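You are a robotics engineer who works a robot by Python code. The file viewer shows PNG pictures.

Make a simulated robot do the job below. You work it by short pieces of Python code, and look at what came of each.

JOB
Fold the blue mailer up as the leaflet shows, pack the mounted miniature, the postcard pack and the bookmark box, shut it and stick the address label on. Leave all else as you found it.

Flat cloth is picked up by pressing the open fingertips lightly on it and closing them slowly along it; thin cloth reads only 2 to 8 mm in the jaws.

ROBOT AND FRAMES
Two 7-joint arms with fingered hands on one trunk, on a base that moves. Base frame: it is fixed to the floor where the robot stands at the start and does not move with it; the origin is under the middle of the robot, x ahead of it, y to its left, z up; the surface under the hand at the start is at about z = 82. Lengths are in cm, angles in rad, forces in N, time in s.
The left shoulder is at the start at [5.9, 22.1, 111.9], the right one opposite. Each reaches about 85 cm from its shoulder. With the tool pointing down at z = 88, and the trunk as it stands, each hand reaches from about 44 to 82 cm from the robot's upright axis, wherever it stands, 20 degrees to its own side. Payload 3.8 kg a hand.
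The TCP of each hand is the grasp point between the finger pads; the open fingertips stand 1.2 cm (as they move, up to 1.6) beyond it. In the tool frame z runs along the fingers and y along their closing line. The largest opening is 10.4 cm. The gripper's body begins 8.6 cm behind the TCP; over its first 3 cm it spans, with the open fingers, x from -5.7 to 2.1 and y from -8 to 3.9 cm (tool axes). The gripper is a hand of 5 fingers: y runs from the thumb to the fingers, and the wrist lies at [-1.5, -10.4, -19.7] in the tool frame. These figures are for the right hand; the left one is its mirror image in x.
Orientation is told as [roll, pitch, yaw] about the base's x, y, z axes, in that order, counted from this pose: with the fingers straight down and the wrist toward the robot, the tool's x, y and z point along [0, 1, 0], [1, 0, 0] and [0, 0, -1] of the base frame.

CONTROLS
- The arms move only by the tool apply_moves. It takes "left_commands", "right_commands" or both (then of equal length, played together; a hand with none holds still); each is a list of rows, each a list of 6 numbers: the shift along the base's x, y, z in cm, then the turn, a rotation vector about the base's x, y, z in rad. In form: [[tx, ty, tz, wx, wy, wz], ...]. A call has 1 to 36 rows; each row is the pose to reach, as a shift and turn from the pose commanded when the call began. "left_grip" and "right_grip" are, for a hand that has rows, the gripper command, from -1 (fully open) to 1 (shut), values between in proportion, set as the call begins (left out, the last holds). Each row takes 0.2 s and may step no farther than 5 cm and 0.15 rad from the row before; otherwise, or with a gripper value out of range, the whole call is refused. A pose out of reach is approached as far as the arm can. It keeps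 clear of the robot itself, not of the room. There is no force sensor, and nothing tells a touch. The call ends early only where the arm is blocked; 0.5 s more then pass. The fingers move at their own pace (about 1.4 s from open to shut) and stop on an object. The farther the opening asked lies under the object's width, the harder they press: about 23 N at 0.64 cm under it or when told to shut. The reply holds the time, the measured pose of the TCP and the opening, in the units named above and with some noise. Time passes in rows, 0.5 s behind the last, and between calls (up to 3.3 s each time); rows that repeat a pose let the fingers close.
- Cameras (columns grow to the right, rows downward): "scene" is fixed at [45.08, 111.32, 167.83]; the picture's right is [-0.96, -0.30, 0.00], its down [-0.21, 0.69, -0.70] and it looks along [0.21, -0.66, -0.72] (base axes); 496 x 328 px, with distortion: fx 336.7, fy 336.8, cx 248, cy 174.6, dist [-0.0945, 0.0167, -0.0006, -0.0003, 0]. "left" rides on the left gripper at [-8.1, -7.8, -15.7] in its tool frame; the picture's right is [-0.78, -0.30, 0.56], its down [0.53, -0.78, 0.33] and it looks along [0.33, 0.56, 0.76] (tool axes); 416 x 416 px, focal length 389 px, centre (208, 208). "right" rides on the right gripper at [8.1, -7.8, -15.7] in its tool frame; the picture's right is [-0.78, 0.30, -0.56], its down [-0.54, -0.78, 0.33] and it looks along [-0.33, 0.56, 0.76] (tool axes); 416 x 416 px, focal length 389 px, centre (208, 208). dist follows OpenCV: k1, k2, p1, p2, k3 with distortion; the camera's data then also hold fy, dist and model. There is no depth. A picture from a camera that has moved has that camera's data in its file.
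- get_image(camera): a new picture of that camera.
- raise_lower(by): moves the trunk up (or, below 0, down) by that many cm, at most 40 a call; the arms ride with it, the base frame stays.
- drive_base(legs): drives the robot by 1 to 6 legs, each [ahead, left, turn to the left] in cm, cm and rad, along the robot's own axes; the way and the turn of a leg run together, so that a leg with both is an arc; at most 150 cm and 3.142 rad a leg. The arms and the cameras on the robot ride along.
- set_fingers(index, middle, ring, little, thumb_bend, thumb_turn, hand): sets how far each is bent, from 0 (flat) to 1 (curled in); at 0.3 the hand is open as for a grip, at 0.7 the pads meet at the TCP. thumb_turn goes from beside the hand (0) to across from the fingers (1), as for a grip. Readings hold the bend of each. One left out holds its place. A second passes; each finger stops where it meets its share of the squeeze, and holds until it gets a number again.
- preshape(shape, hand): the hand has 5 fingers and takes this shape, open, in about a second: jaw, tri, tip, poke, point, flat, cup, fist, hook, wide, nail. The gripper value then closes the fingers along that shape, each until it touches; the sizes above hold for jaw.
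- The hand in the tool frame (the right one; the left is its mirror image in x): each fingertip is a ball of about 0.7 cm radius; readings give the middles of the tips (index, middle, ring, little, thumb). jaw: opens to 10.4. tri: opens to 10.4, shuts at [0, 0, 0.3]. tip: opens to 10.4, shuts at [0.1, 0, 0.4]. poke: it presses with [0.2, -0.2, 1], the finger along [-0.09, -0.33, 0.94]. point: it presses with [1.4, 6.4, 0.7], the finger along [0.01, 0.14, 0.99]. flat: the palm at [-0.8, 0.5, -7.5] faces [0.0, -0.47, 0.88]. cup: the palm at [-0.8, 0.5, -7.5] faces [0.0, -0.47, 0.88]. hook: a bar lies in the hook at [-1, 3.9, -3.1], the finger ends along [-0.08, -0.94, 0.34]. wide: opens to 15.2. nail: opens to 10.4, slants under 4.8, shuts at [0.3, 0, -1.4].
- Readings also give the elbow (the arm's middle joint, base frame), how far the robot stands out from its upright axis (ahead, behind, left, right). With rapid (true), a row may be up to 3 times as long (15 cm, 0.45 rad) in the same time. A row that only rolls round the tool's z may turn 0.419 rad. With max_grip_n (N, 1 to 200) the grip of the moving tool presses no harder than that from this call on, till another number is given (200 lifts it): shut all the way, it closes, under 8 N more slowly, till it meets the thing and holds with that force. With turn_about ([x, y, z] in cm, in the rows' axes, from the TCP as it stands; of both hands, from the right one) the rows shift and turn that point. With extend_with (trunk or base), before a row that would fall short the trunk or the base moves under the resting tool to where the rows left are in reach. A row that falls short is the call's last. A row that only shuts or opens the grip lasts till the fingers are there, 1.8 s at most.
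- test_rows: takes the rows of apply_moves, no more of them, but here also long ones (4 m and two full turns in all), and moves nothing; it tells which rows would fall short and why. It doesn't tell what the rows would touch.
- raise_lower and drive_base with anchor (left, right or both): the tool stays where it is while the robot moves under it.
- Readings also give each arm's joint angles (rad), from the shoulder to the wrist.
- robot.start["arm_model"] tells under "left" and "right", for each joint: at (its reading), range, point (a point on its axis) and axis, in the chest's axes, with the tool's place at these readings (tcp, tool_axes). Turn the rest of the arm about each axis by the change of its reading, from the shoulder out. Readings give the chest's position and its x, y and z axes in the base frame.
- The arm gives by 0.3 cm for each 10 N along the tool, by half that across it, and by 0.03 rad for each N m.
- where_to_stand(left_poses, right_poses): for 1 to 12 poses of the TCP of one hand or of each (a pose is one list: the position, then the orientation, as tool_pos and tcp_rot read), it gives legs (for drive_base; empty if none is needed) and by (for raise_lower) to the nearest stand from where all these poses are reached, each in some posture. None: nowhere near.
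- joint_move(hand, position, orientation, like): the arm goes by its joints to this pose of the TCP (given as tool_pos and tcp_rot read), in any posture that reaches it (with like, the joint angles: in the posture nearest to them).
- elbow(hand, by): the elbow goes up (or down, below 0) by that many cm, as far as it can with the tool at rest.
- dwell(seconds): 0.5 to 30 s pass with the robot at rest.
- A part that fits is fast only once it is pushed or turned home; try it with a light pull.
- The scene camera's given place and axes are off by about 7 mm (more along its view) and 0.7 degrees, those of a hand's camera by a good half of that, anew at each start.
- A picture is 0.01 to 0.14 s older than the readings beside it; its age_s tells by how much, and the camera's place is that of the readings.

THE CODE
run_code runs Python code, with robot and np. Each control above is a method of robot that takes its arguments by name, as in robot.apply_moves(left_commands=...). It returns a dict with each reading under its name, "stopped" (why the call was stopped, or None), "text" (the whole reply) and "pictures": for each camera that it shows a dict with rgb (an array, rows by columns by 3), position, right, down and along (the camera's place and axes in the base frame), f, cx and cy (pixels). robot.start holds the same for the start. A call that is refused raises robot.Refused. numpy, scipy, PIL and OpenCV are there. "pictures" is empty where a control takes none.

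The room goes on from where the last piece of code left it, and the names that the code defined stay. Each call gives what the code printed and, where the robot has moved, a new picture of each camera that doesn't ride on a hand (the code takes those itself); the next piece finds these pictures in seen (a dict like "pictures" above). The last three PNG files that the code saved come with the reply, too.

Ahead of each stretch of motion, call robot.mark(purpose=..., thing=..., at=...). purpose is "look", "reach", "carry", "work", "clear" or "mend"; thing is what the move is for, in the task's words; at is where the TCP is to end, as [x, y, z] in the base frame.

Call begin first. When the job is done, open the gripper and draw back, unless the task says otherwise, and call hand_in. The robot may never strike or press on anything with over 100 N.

Request:
begin()

```text
The code runs in /workdir/runs/start0.
time_s: 0.0
left_tool_pos: [31.52, 41.58, 109.19]
left_tcp_rot: [0.0, 0.0, 0.0]
left_grip_width: 10.38
left_shape: jaw
left_bend: [0.3, 0.3, 0.3, 0.3, 0.3, 0.97]
left_fingertips: [[-0.62, 5.85, 0.27], [1.15, 5.85, 0.48], [2.82, 6.06, 0.03], [4.27, 5.69, -1.96], [-0.07, -5.93, 0.25]]
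left_joint angles: [0.059, 1.075, 1.107, 2.295, 1.478, -2.011, 0.298]
left_elbow: [5.8, 48.95, 100.17]
right_tool_pos: [42.84, 5.25, 110.57]
right_tcp_rot: [-0.001, 0.0, 0.0]
right_grip_width: 10.36
right_shape: jaw
right_bend: [0.3, 0.3, 0.3, 0.3, 0.3, 0.97]
right_fingertips: [[0.53, 5.88, 0.25], [-1.13, 5.9, 0.4], [-2.79, 5.9, -0.04], [-4.21, 5.69, -1.86], [-0.03, -5.89, 0.13]]
right_joint angles: [1.965, 0.272, -1.22, 1.89, -1.904, 1.901, -1.653]
right_elbow: [34.02, -27.22, 119.45]
trunk travel left (down, up): [-20.0, 25.6]
robot x, y, heading: [-0.22, -0.18, -0.003]
stands out: [50.4, 31.6, 55.7, 33.4]
chest position: [1.88, 0.07, 112.65]
chest axes: [[0.9851, 0.0, -0.1721], [0.0, 1.0, -0.0001], [0.1721, 0.0001, 0.9851]]
at 0 s; pictures: scene
```

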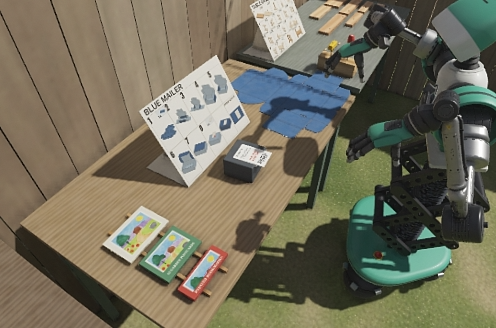

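```python
from PIL import Image
import cv2, json
print(robot.start.keys())
for c in ['scene','left','right']:
    r=robot.get_image(camera=c)
    p=r['pictures'][c]
    print(c,{k:v for k,v in p.items() if k!='rgb'})
    im=Image.fromarray(p['rgb'])
    im.resize((im.width*3,im.height*3),Image.LANCZOS).save(f'{c}0.png')
print(robot.start['arm_model'])
print([m for m in dir(robot) if not m.startswith('_')])
```

```text
dict_keys(['stopped', 'text', 'time_s', 'left_tool_pos', 'left_tcp_rot', 'left_grip_width', 'left_shape', 'left_bend', 'left_fingertips', 'left_joint angles', 'left_elbow', 'right_tool_pos', 'right_tcp_rot', 'right_grip_width', 'right_shape', 'right_bend', 'right_fingertips', 'right_joint angles', 'right_elbow', 'trunk travel left (down, up)', 'robot x, y, heading', 'stands out', 'chest position', 'chest axes', 'pictures', 'arm_model'])
scene {'position': array([ 45.08, 111.32, 167.83]), 'right': array([-0.9553, -0.2957,  0.    ]), 'down': array([-0.2123,  0.6861, -0.6959]), 'along': array([ 0.2057, -0.6647, -0.7182]), 'f': 336.7, 'cx': 248.0, 'cy': 174.6, 'fy': 336.8, 'dist': array([-0.0945,  0.0167, -0.0006, -0.0003,  0.    ]), 'model': 'radial', 'age_s': 0.074}
left {'position': array([ 23.56,  33.54, 124.9 ]), 'right': array([-0.2971, -0.7768, -0.5554]), 'down': array([-0.7757,  0.5355, -0.3339]), 'along': array([ 0.5568,  0.3316, -0.7616]), 'f': 389.2, 'cx': 208.0, 'cy': 208.0, 'age_s': 0.043}
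right {'position': array([ 35.02,  13.17, 126.25]), 'right': array([ 0.2967, -0.7761,  0.5564]), 'down': array([-0.7764, -0.5353, -0.3326]), 'along': array([ 0.556 , -0.3334, -0.7614]), 'f': 389.2, 'cx': 208.0, 'cy': 208.0, 'age_s': 0.043}
{'left': {'at': [0.05952, 1.0753, 1.10654, 2.29581, 1.47882, -2.0101, 0.29793], 'range': [[-1.15192, 2.96706], [-0.40143, 2.56563], [-2.56563, 2.56563], [0.03491, 2.51327], [-2.86234, 2.86234], [-2.00713, 2.00713], [-3.00197, 3.00197]], 'point': [[3.97, 15.19, 0.02], [3.97, 22.1, 0.03], [4.22, 29.8, -4.13], [5.98, 49.05, -11.43], [9.78, 49.04, -1.21], [16.03, 43.12, 19.37], [20.05, 43.12, 15.61]], 'axis': [[0.0, -1.0, -0.0001], [0.9982, 0.0, 0.0597], [-0.0284, -0.8798, 0.4745], [0.9161, -0.2128, -0.3399], [-0.2806, 0.2653, -0.9224], [-0.2011, -0.956, -0.2138], [-0.7301, 0.0008, 0.6833]], 'slides': [False, False, False, False, False, False, False], 'tcp': [29.71, 41.61, 1.73], 'tool_axes': [[0.0006, 1.0, -0.0005], [0.9851, -0.0005, 0.1719], [0.1719, -0.0006, -0.9851]]}, 'right': {'at': [1.96594, 0.27262, -1.21964, 1.89037, -1.90381, 1.90014, -1.65248], 'range': [[-1.15192, 2.96706], [-0.40143, 2.56563], [-2.56563, 2.56563], [0.03491, 2.51327], [-2.86234, 2.86234], [-2.00713, 2.00713], [-3.00197, 3.00197]], 'point': [[3.97, -15.22, 0.02], [3.97, -22.12, 0.02], [11.76, -24.48, 3.27], [30.22, -27.31, 12.08], [30.89, -17.33, 16.42], [26.79, 3.7, 22.6], [30.81, 3.7, 18.84]], 'axis': [[0.0, -1.0, -0.0001], [0.3852, 0.0001, -0.9228], [0.8888, -0.2693, 0.3709], [-0.4471, -0.3313, 0.8308], [-0.1836, 0.9431, 0.2773], [-0.6812, 0.0813, -0.7276], [0.73, 0.0001, -0.6835]], 'slides': [False, False, False, False, False, False, False], 'tcp': [40.47, 5.2, 4.96], 'tool_axes': [[-0.0002, 1.0, -0.0001], [0.9852, 0.0003, 0.1717], [0.1717, -0.0001, -0.9852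]]}}
['Refused', 'start']
at 0 s; pictures: scene0.png, left0.png, right0.png
```

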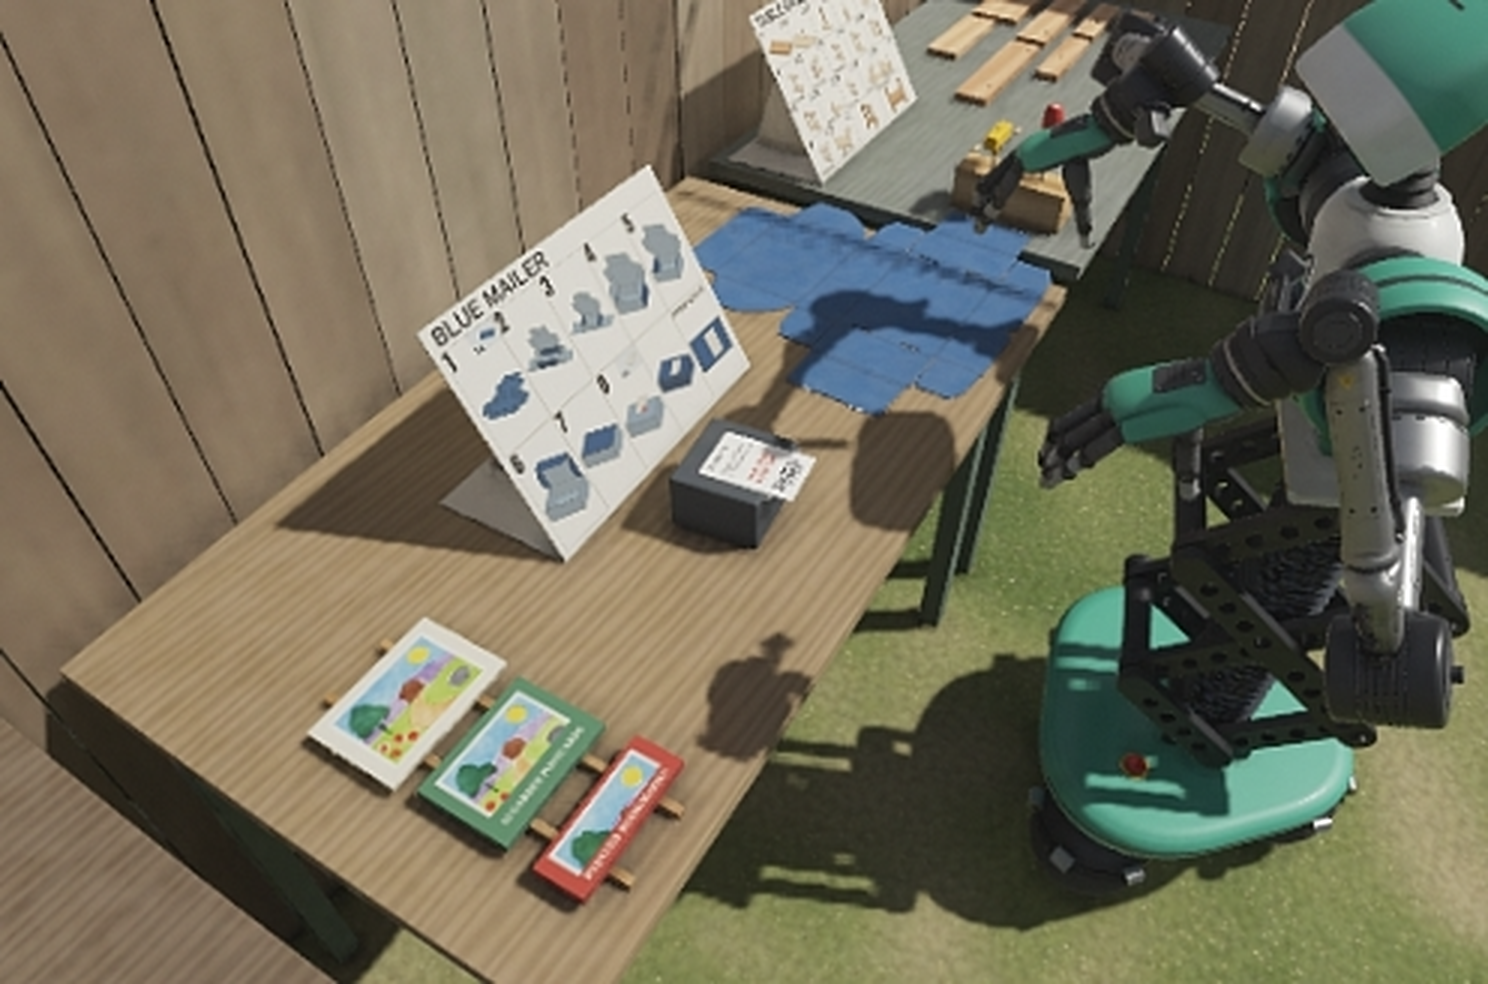

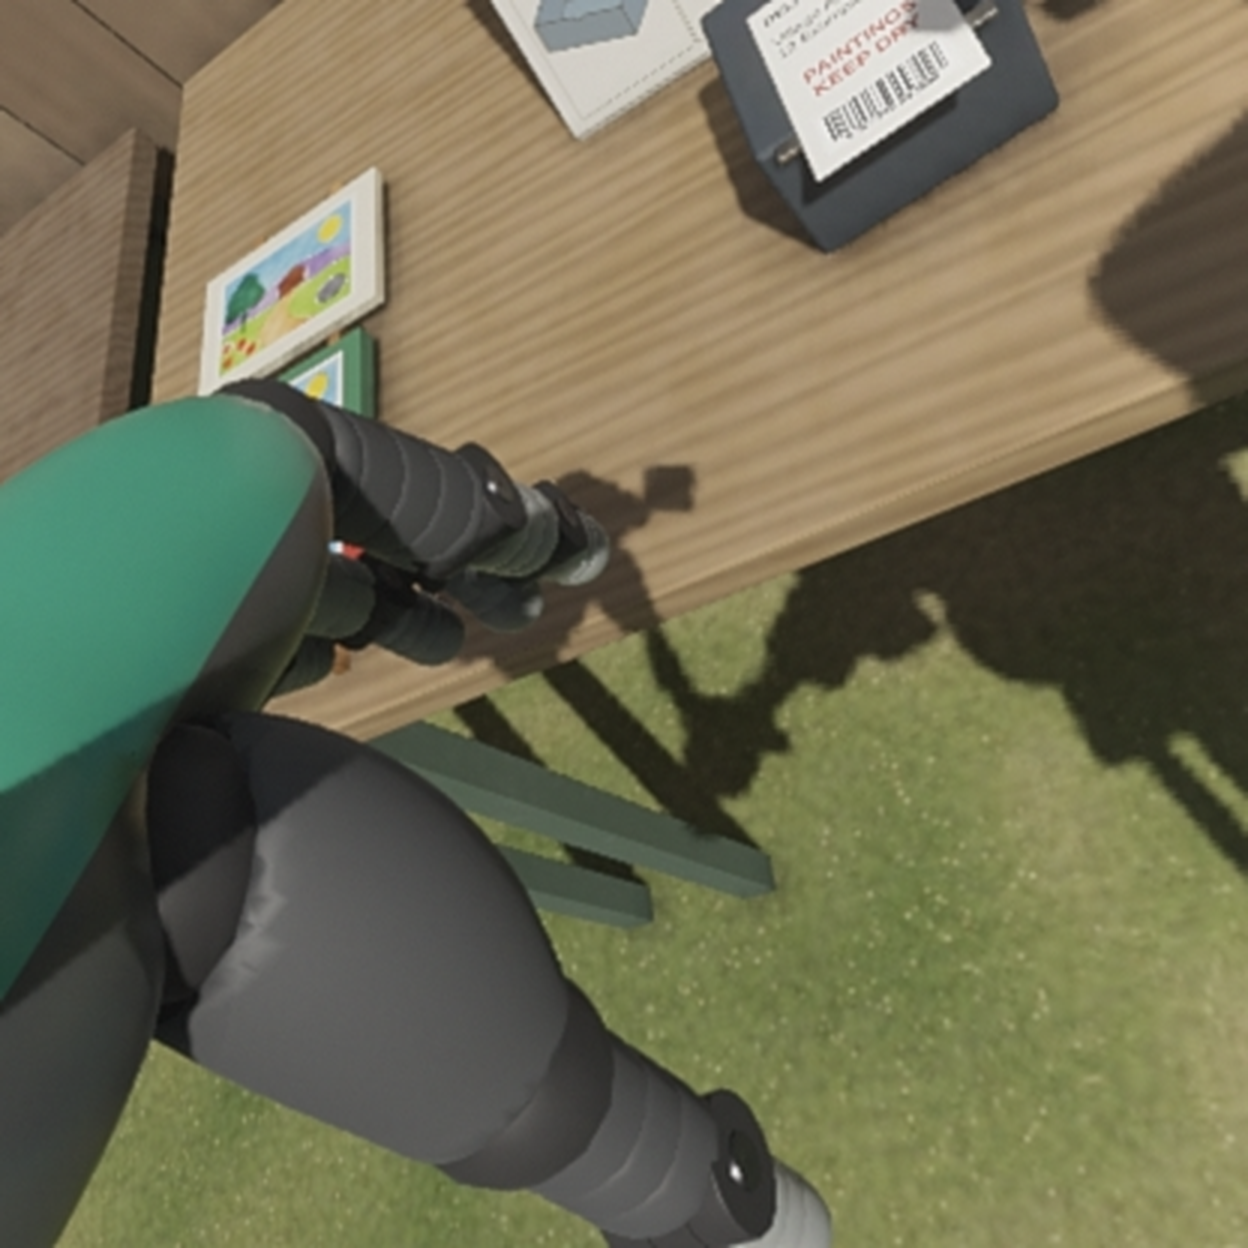

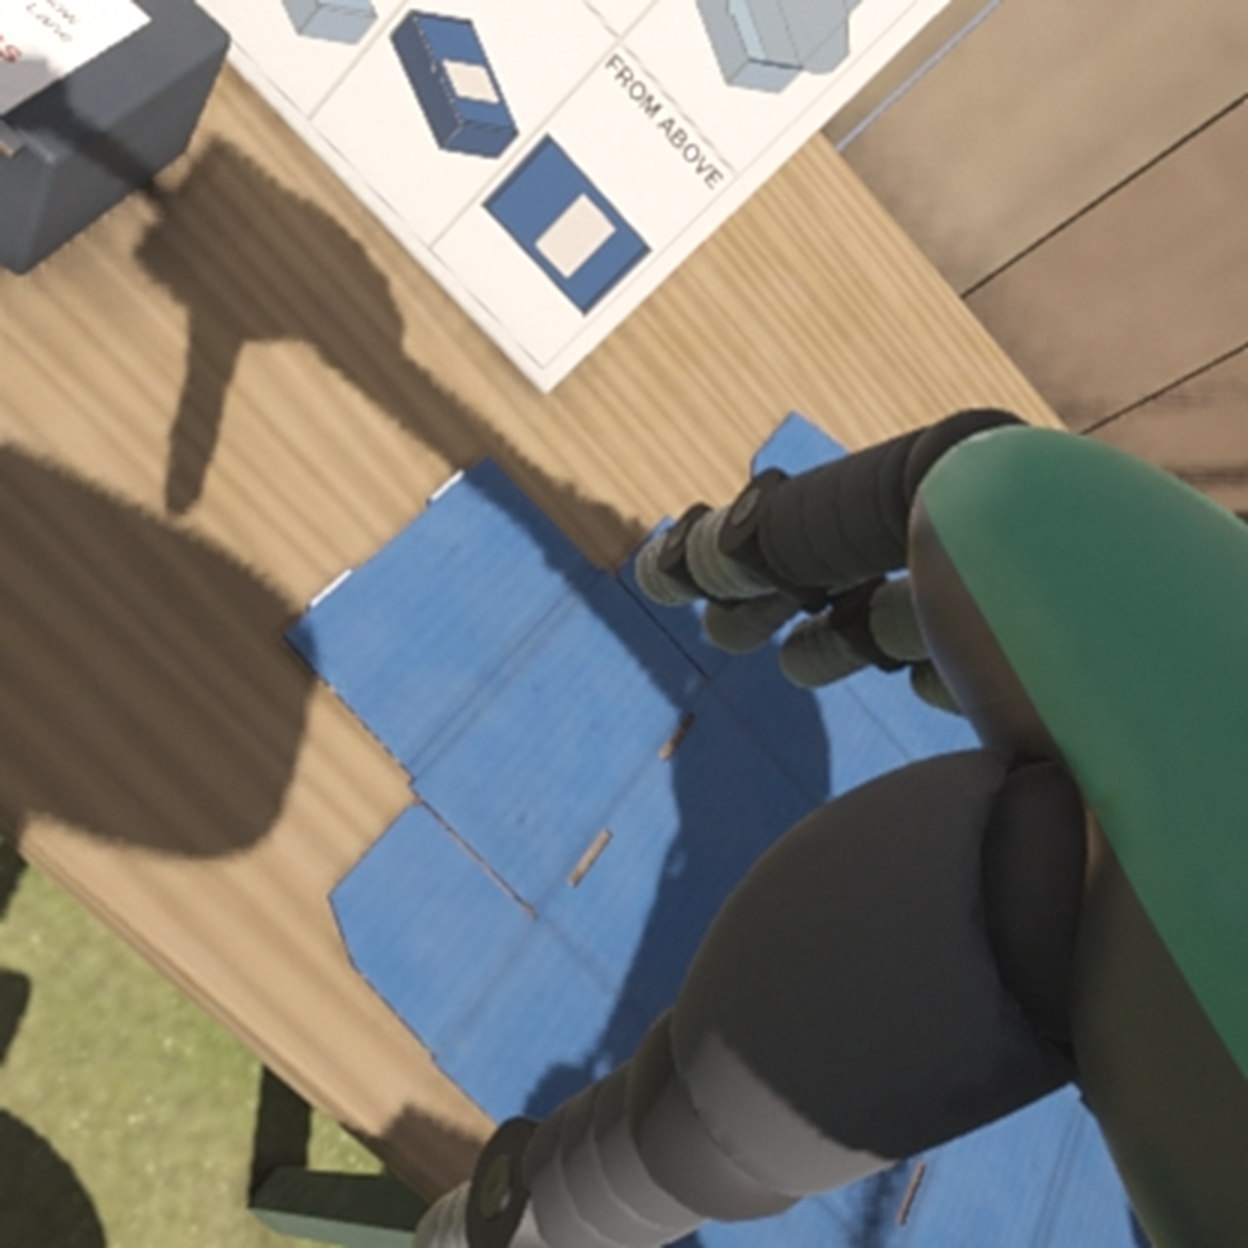

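```python
from scipy.spatial.transform import Rotation as Rot
def pic(c): return robot.get_image(camera=c)['pictures'][c]
def proj(p,P):
    P=np.asarray(P,float); d=P-p['position']
    x=d@p['right'];y=d@p['down'];z=d@p['along']
    x=x/z;y=y/z
    if 'dist' in p and p.get('dist') is not None:
        k1,k2,p1,p2,k3=p['dist'];r2=x*x+y*y
        k=1+k1*r2+k2*r2*r2+k3*r2**3
        x,y=x*k+2*p1*x*y+p2*(r2+2*x*x),y*k+p1*(r2+2*y*y)+2*p2*x*y
    return np.stack([p['cx']+p['f']*x,p['cy']+p.get('fy',p['f'])*y],-1),z
def ray(p,u,v):
    x=(u-p['cx'])/p['f'];y=(v-p['cy'])/p.get('fy',p['f'])
    if 'dist' in p and p.get('dist') is not None:
        K=np.eye(3); x,y=cv2.undistortPoints(np.array([[[x,y]]],float),K,np.array(p['dist'],float))[0,0]
    d=p['along']+x*p['right']+y*p['down']
    return d/np.linalg.norm(d)
def back(p,u,v,z=82):
    d=ray(p,u,v);t=(z-p['position'][2])/d[2];return p['position']+t*d
def ortho(p,x0,x1,y0,y1,z=82,s=12,grid=5,img=None):
    # picture: up = +x, left = +y
    xs=np.arange(x1,x0,-1/s);ys=np.arange(y1,y0,-1/s)
    X,Y=np.meshgrid(xs,ys,indexing='ij')
    uv,zz=proj(p,np.stack([X,Y,np.full_like(X,z)],-1))
    uv[zz<0]=-10
    src=p['rgb'] if img is None else img
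    o=cv2.remap(src,uv[...,0].astype('f4')-0.5,uv[...,1].astype('f4')-0.5,cv2.INTER_CUBIC)
    o=np.ascontiguousarray(np.clip(o,0,255).astype('u1'))
    if grid:
        for x in np.arange(np.ceil(x0/grid)*grid,x1,grid):
            r=int(round((x1-x)*s))
            for y in np.arange(np.ceil(y0/grid)*grid,y1,grid):
                c=int(round((y1-y)*s)); cv2.drawMarker(o,(c,r),(255,255,0),cv2.MARKER_CROSS,7,1)
            cv2.putText(o,f'{x:g}',(2,r+4),0,0.45,(255,0,0),1,cv2.LINE_AA)
        for y in np.arange(np.ceil(y0/grid)*grid,y1,grid):
            c=int(round((y1-y)*s)); cv2.putText(o,f'{y:g}',(c-10,12),0,0.45,(255,0,0),1,cv2.LINE_AA)
    return o
def save(a,n,k=1):
    im=Image.fromarray(np.clip(a,0,255).astype('u1'))
    if k!=1: im=im.resize((int(im.width*k),int(im.height*k)),Image.LANCZOS)
    im.save(n)
def avg(c,n=8):
    ps=[pic(c) for _ in range(n)]
    p=dict(ps[-1]);p['rgb']=np.mean([q['rgb'].astype('f4') for q in ps],0).astype('f4');return p
S0=avg('scene',10);R0=avg('right',4);L0=avg('left',4)
save(ortho(S0,30,115,-45,100,82,9),'o_scene.png')
save(ortho(R0,30,100,-30,40,82,14),'o_right.png')
src=np.float32([[416,331],[651,166],[750,369],[565,561]])/3
M=cv2.getPerspectiveTransform(src-0.5,np.float32([[0,0],[1400,0],[1400,1000],[0,1000]]))
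save(cv2.warpPerspective(S0['rgb'],M,(1400,1000),flags=cv2.INTER_CUBIC),'leaf.png')
```

```text
at 0 s; pictures: o_scene.png, o_right.png, leaf.png
```

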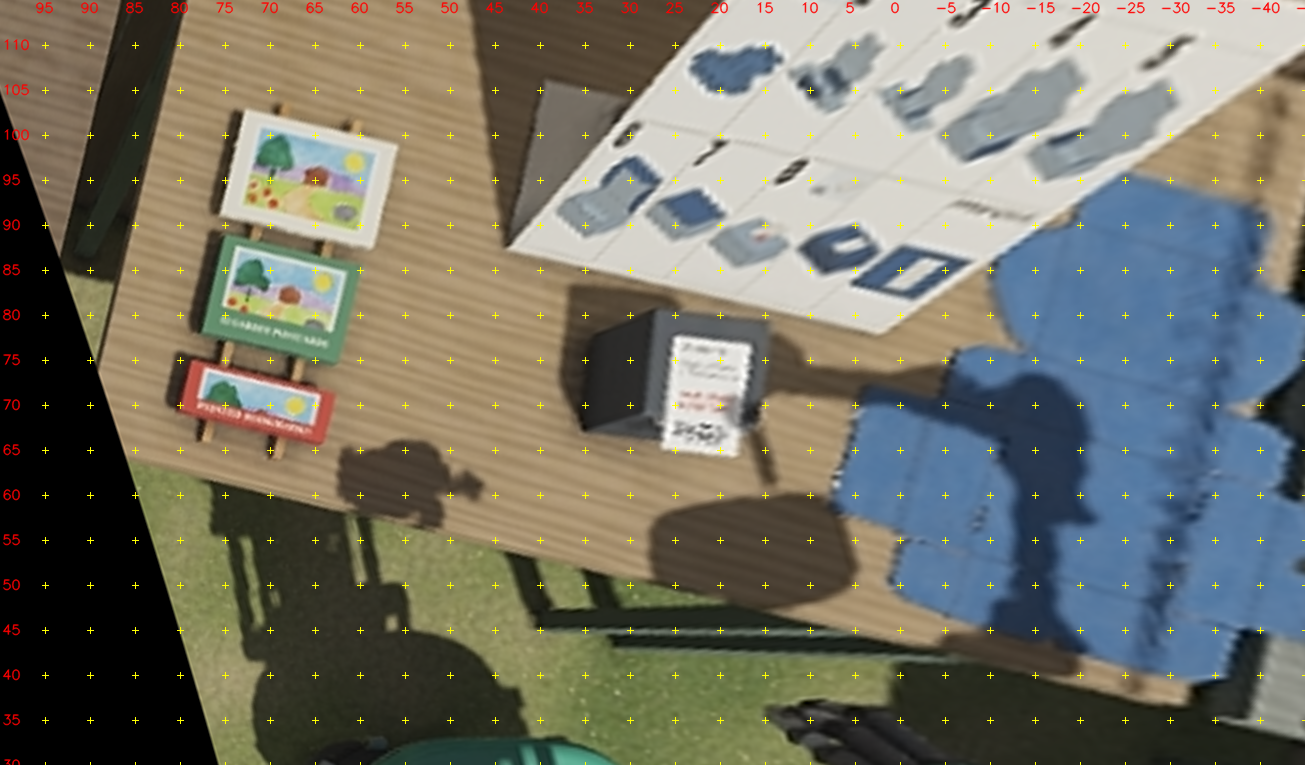

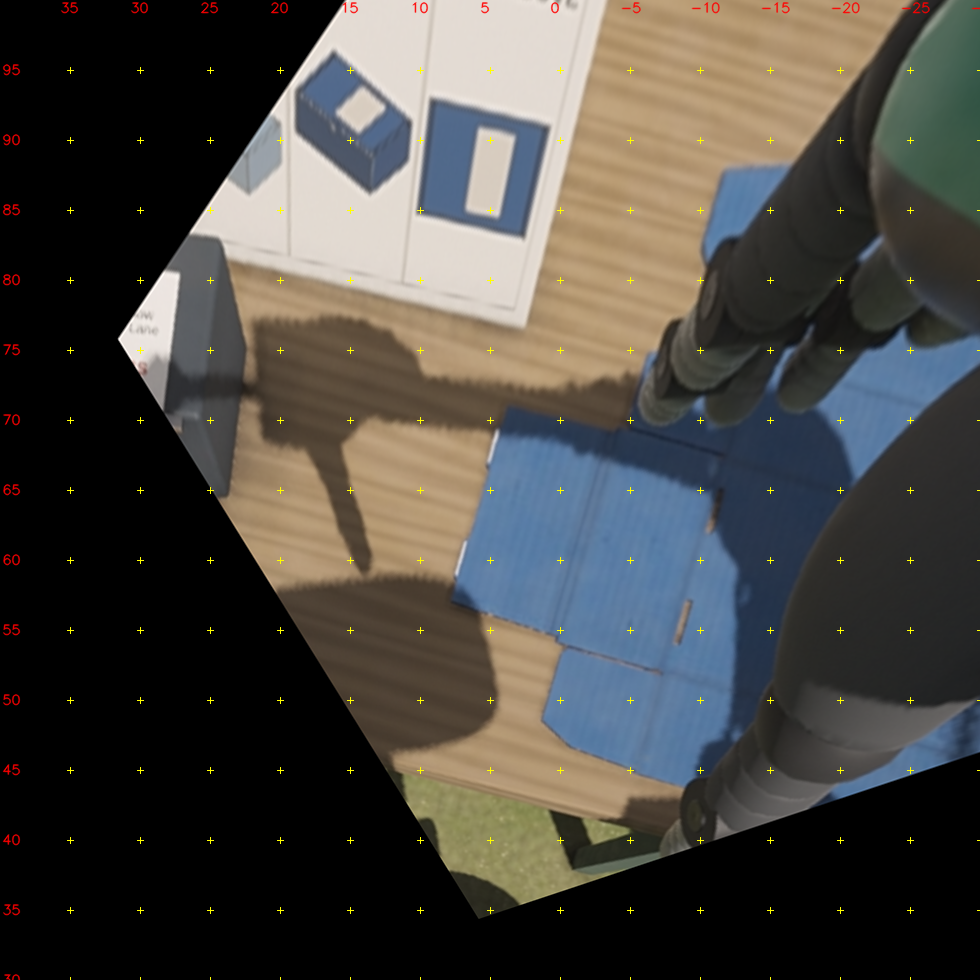

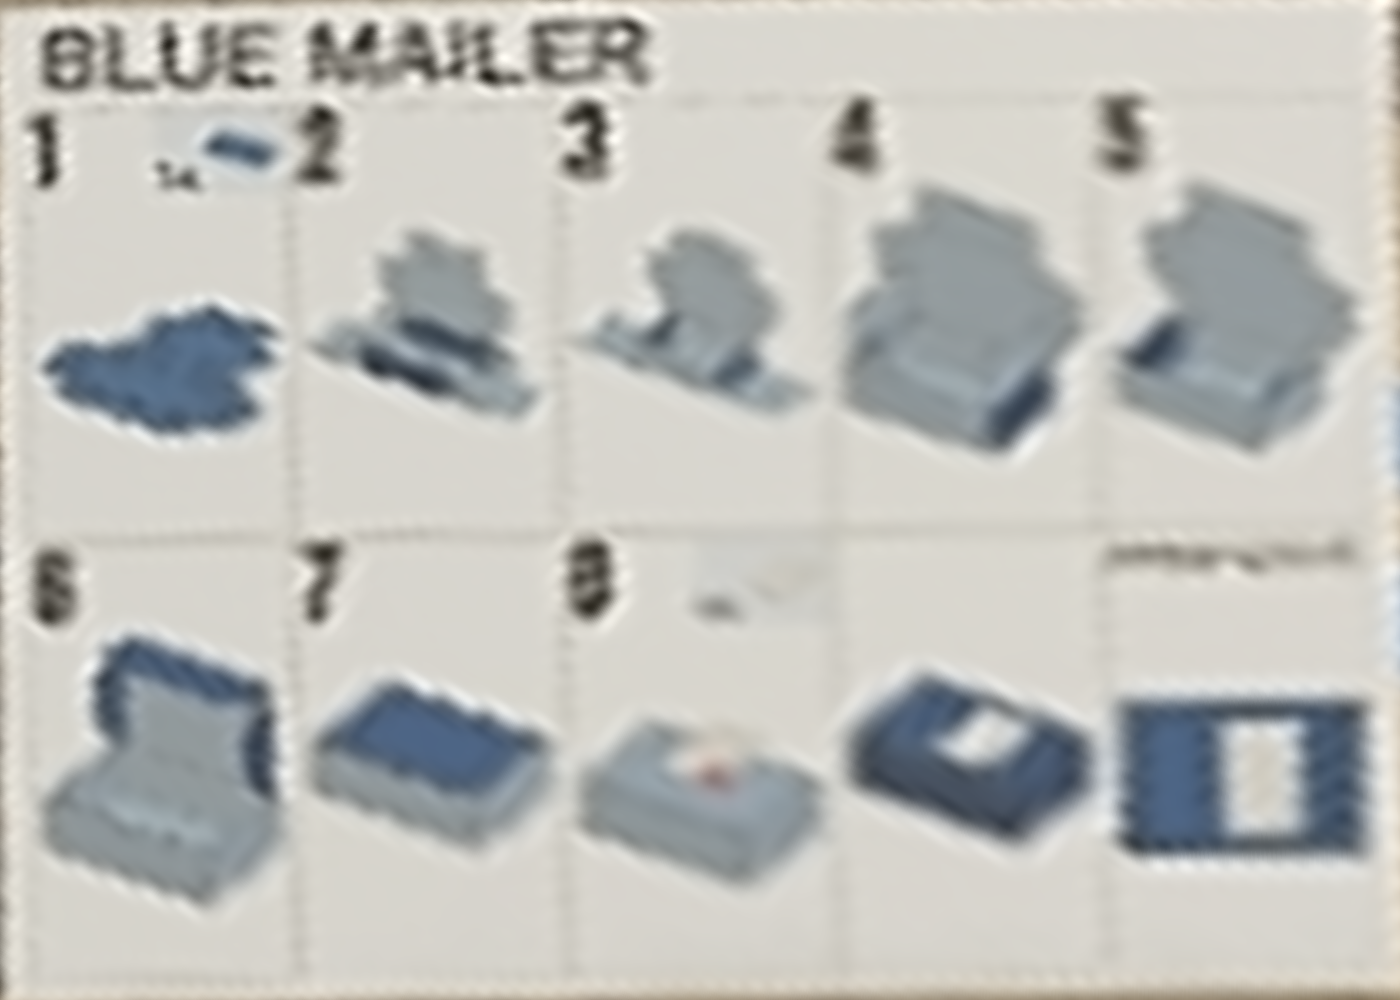

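```python
save(ortho(S0,25,115,-75,20,82,12),'o_scene.png')
save(ortho(R0,35,80,-35,12,82,26),'o_right.png')
save(S0['rgb'][40:150,215:375],'crop.png',8)
```

```text
at 0 s; pictures: o_scene.png, o_right.png, crop.png
```

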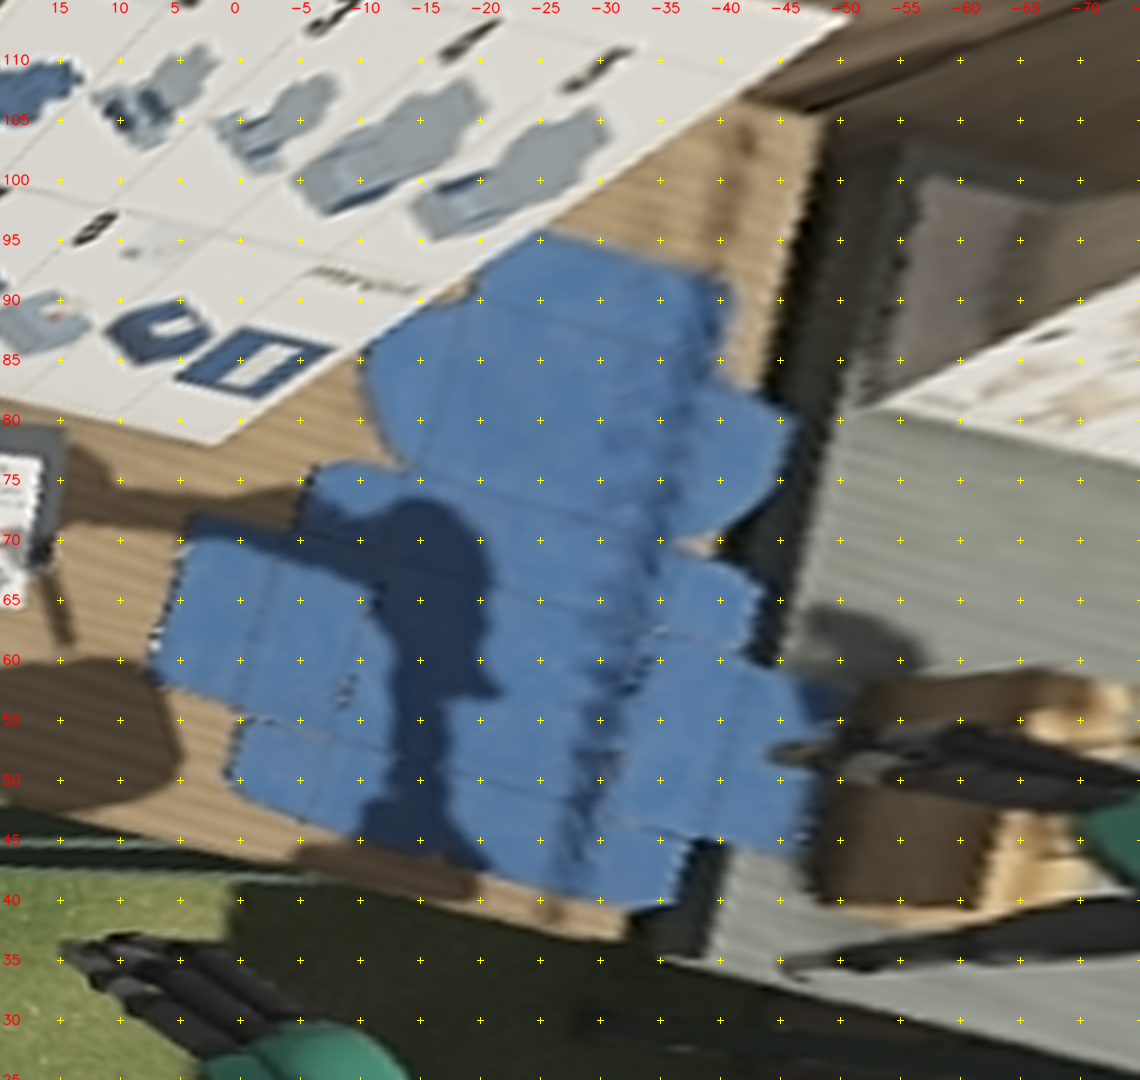

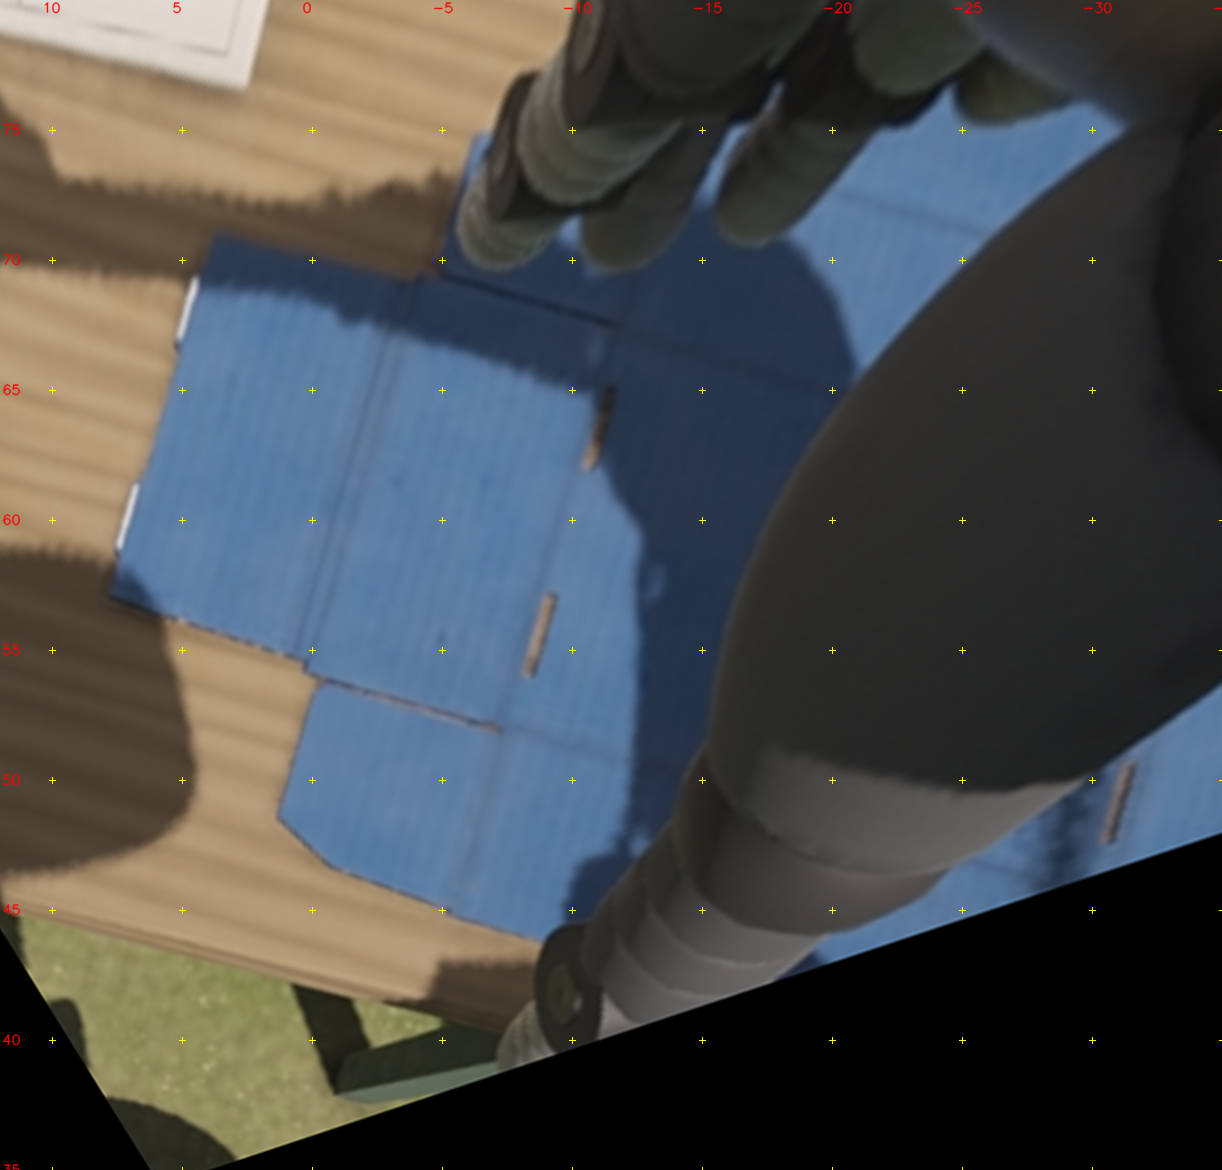

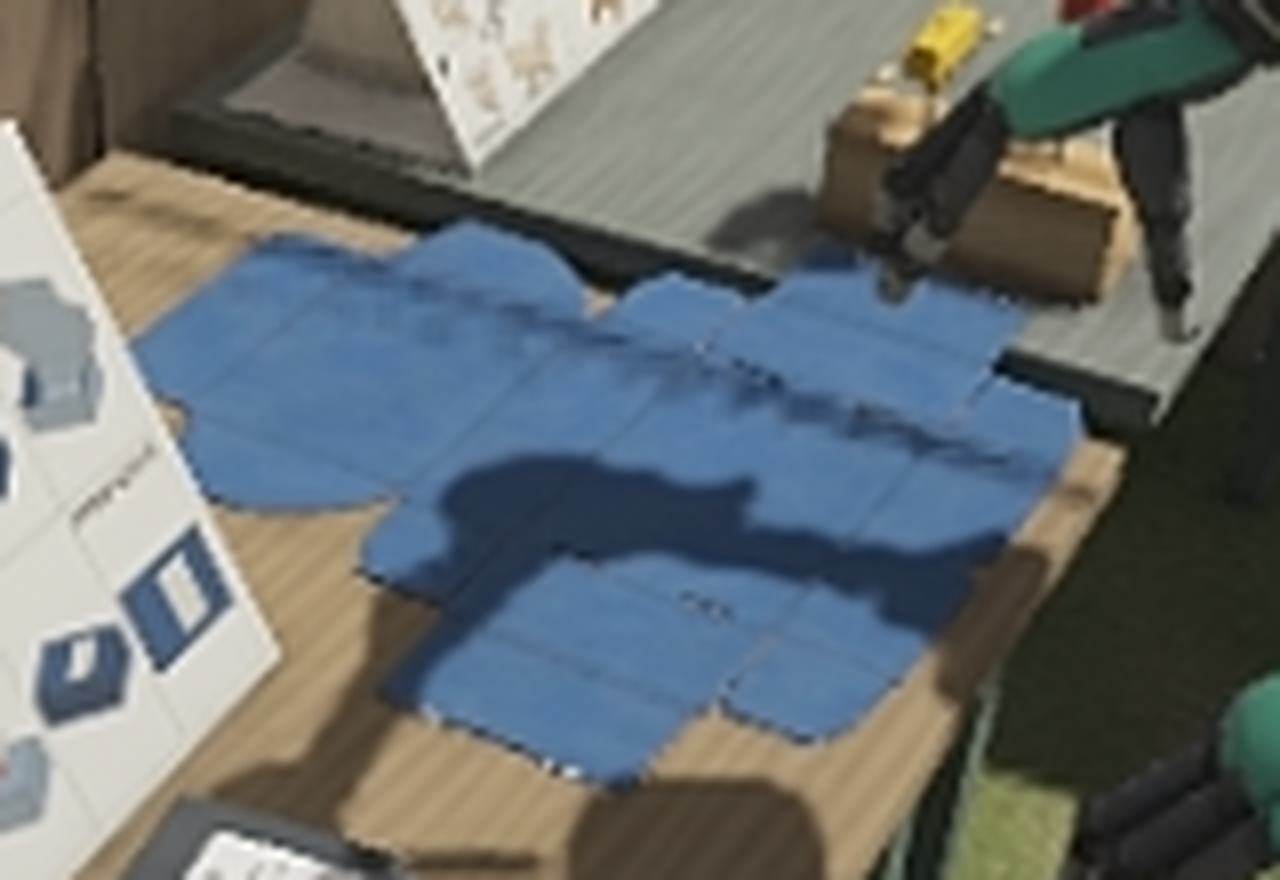

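```python
RZ=np.array([[0,1,0],[1,0,0],[0,0,-1.]])
def rpy2R(r): return Rot.from_euler('xyz',r).as_matrix()@RZ
def R2rpy(R): return Rot.from_matrix(R@RZ.T).as_euler('xyz')
def planeview(p,O,ex,ey,a0,a1,b0,b1,s=20,grid=2):
    # picture right = ex, picture down = ey
    A,B=np.meshgrid(np.arange(a0,a1,1/s),np.arange(b0,b1,1/s))
    P=np.asarray(O)+A[...,None]*np.asarray(ex)+B[...,None]*np.asarray(ey)
    uv,zz=proj(p,P);uv[zz<0]=-10
    o=cv2.remap(p['rgb'],uv[...,0].astype('f4')-0.5,uv[...,1].astype('f4')-0.5,cv2.INTER_CUBIC)
    o=np.ascontiguousarray(np.clip(o,0,255).astype('u1'))
    if grid:
        for a in np.arange(np.ceil(a0/grid)*grid,a1,grid):
            c=int(round((a-a0)*s)); cv2.putText(o,f'{a:g}',(c-8,12),0,0.4,(255,0,0),1,cv2.LINE_AA)
            for b in np.arange(np.ceil(b0/grid)*grid,b1,grid):
                cv2.drawMarker(o,(c,int(round((b-b0)*s))),(255,255,0),cv2.MARKER_CROSS,5,1)
        for b in np.arange(np.ceil(b0/grid)*grid,b1,grid):
            cv2.putText(o,f'{b:g}',(2,int(round((b-b0)*s))+4),0,0.4,(255,0,0),1,cv2.LINE_AA)
    return o
st=robot.start
g=dict(S0); g['rgb']=(255*(S0['rgb']/255)**0.6).astype('f4')
a=planeview(g,np.array(st['left_tool_pos'])+[0,1.5,0],[-1,0,0],[0,0,-1],-12,22,-30,6,22)
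b=planeview(g,np.array(st['right_tool_pos'])+[0,0,0],[-1,0,0],[0,0,-1],-12,22,-30,6,22)
save(np.hstack([a,b]),'hand.png')
# leaflet plane from scene corners
BL=back(S0,565/3,561/3);BR=back(S0,750/3,369/3);print(BL,BR,np.linalg.norm(BL-BR))
ex=(BR-BL)/np.linalg.norm(BR-BL);nf=np.cross([0,0,1],ex)
from scipy.optimize import least_squares
def f(q):
    up=np.cos(q[0])*np.array([0,0,1])+np.sin(q[0])*nf
    return np.r_[proj(S0,BL+q[1]*up)[0]-np.array([416,331])/3,proj(S0,BR+q[1]*up)[0]-np.array([651,166])/3]
q=least_squares(f,[0.3,30]);print(q.x,q.fun,nf)
LUP=np.cos(q.x[0])*np.array([0,0,1])+np.sin(q.x[0])*nf
LBL,LBR,LEX,LH=BL,BR,ex,q.x[1]
BRr=back(R0,547/3,392/3);print(BRr)
save(planeview(R0,BRr,LEX,-LUP,-27,2,-22,2,40,0),'leafR.png')
```

```text
[87.49818003 43.61806764 82.        ] [77.73382957  2.97072254 82.        ] 41.803698447395604
[ 0.51201135 30.39333546] [ 0.4008048   0.03937607 -0.41969102 -0.13424512] [ 0.97233849 -0.23357623  0.        ]
[76.77320187  2.53949614 82.        ]
at 0 s; pictures: hand.png, leafR.png
```

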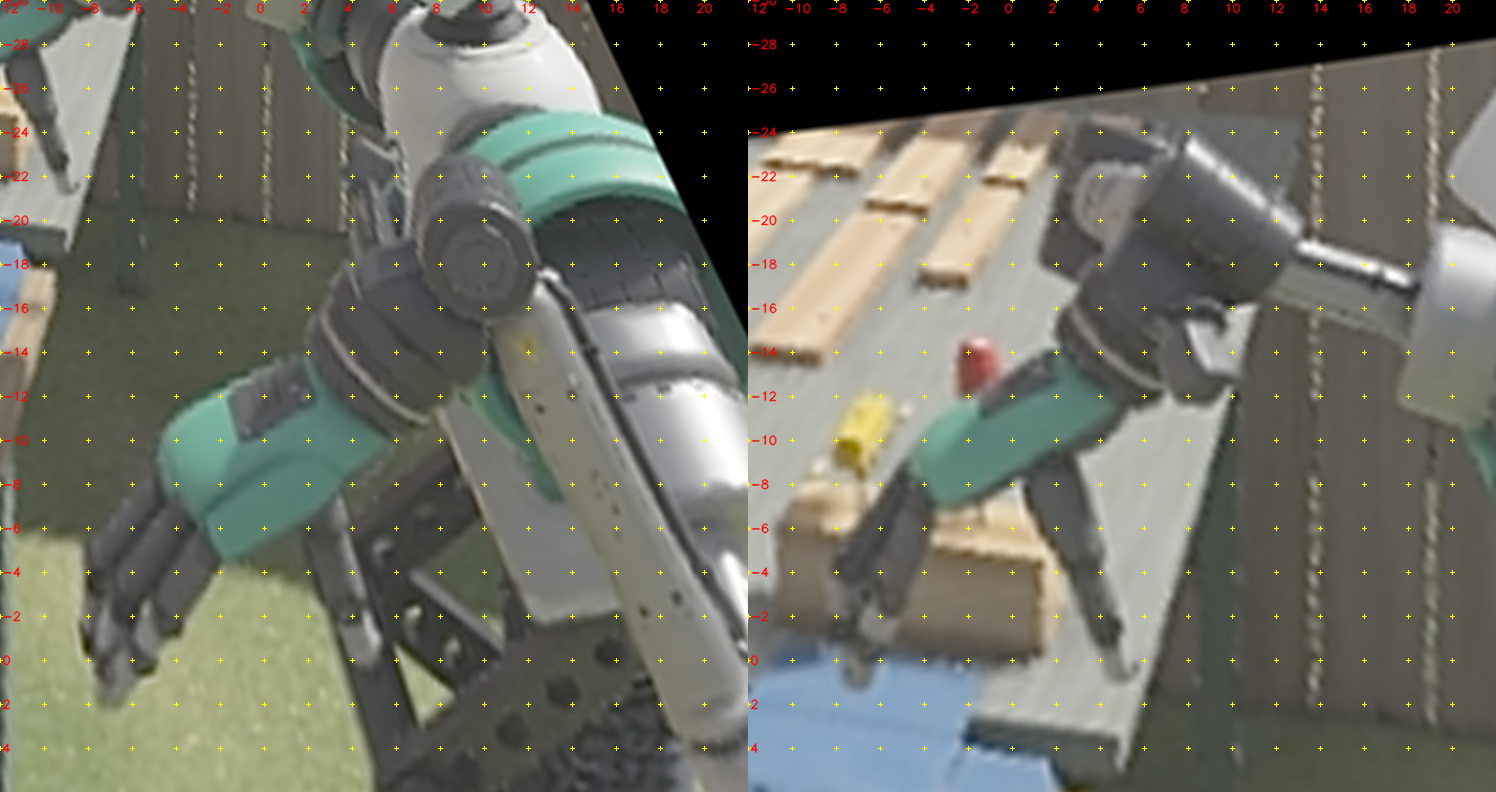

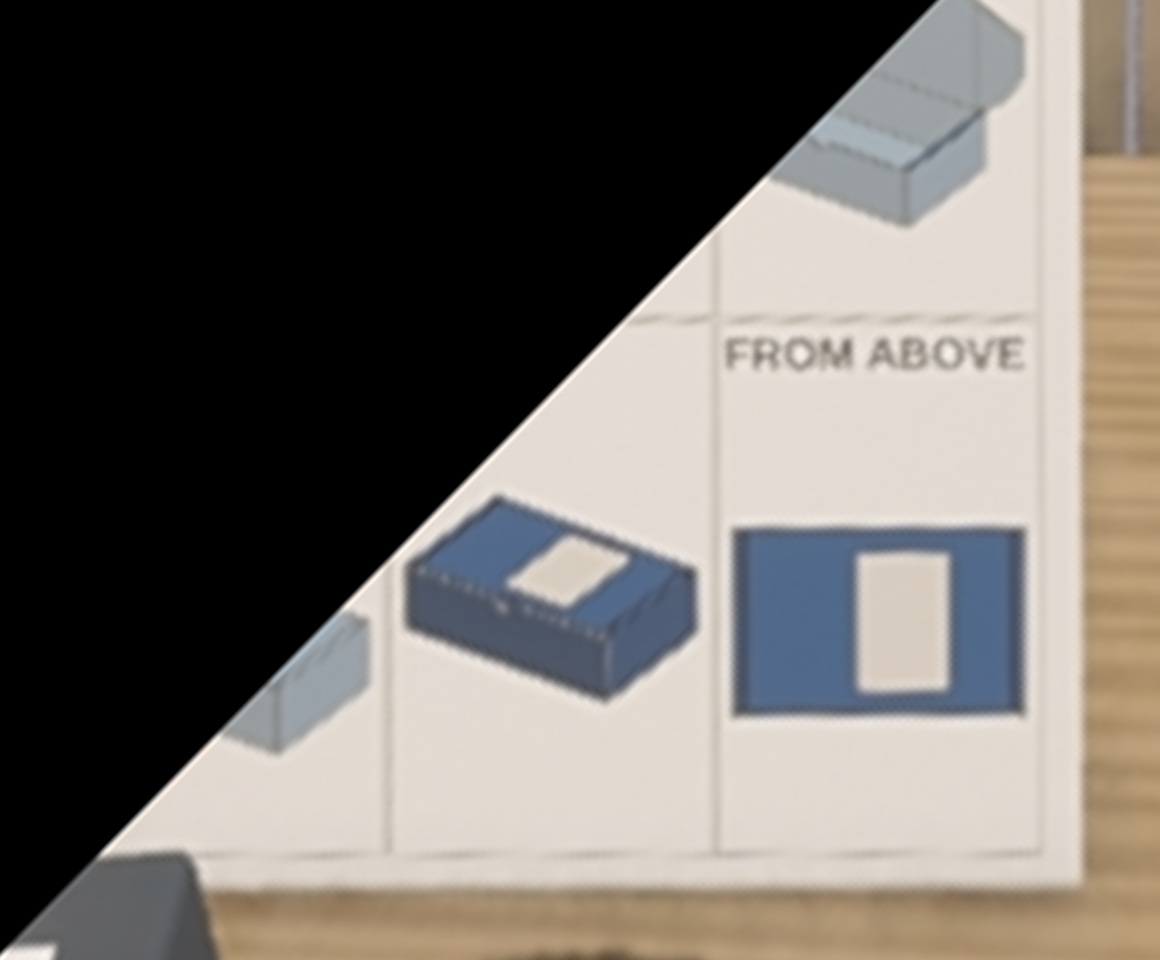

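```python
from scipy.spatial.transform import Slerp
D=np.radians
LAST={k:v for k,v in st.items()}
CMD={h:(np.array(st[h+'_tool_pos'],float),rpy2R(st[h+'_tcp_rot'])) for h in('left','right')}
def upd(r):
    for k,v in r.items():
        if k not in('pictures',): LAST[k]=v
    return r
def meas(h): return np.array(LAST[h+'_tool_pos'],float),rpy2R(LAST[h+'_tcp_rot'])
def read(n=6):
    return upd(robot.get_image(camera='scene'))
def sync(*hs):
    for h in hs or('left','right'): CMD[h]=meas(h)
def Rz(a): return Rot.from_euler('z',a).as_matrix()
def Ry(a): return Rot.from_euler('y',a).as_matrix()
def Rx(a): return Rot.from_euler('x',a).as_matrix()
# box frame
BX={'o':np.array([56.6,-21.2,82.]),'psi':D(-15)}
def W(p,F=None):
    F=F or BX; return F['o']+Rz(F['psi'])@np.asarray(p,float)
def Bp(p,F=None):
    F=F or BX; return Rz(-F['psi'])@(np.asarray(p,float)-F['o'])
def OR(yaw=0,pitch=0,roll=0,F=None):
    F=F or BX; return Rz(F['psi']+D(yaw))@Ry(D(pitch))@Rx(D(roll))@RZ
AM=st['arm_model']
def fk(h,q,ch=None):
    m=AM[h];T=np.eye(3);t=np.zeros(3);pts=[]
    for i in range(7):
        a=T@np.array(m['axis'][i]);p=T@np.array(m['point'][i])+t;pts.append(p)
        Ri=Rot.from_rotvec(a/np.linalg.norm(a)*(q[i]-m['at'][i])).as_matrix()
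        T=Ri@T;t=Ri@(t-p)+p
    P=T@np.array(m['tcp'])+t;R=T@np.array(m['tool_axes']).T
    c,A=ch if ch else (np.array(LAST['chest position']),np.array(LAST['chest axes']).T)
    return c+A@P,A@R,[c+A@p for p in pts]
for h in CMD:
    P,R,pts=fk(h,st[h+'_joint angles']);print(h,P.round(1),R2rpy(R).round(3),np.round(pts,1).tolist())
r=robot.get_image(camera='scene');print(r.keys())
print(robot.test_rows(right_commands=[[0,0,-5,0,0,0]])['text'])
```

```text
left [ 31.4  41.7 109.2] [-0.001  0.001  0.001] [[5.8, 15.3, 112.0], [5.8, 22.2, 112.0], [5.3, 29.9, 107.9], [5.8, 49.1, 100.3], [11.3, 49.1, 109.8], [21.0, 43.2, 129.0], [24.3, 43.2, 124.6]]
right [ 42.6   5.3 110.5] [-0.002  0.001  0.   ] [[5.8, -15.1, 112.0], [5.8, -22.0, 112.0], [14.0, -24.4, 113.8], [33.7, -27.2, 119.3], [35.1, -17.2, 123.5], [32.2, 3.8, 130.3], [35.5, 3.8, 125.9]]
dict_keys(['stopped', 'text', 'taken', 'pictures'])
every row is in reach
right fingertips at the last pose, as now bent (base frame): [[48.5, 5.8, 105.2], [48.6, 4.1, 105.1], [48.6, 2.4, 105.5], [48.4, 0.9, 107.4], [36.8, 5.2, 105.3]]
at 0 s; pictures: scene
```

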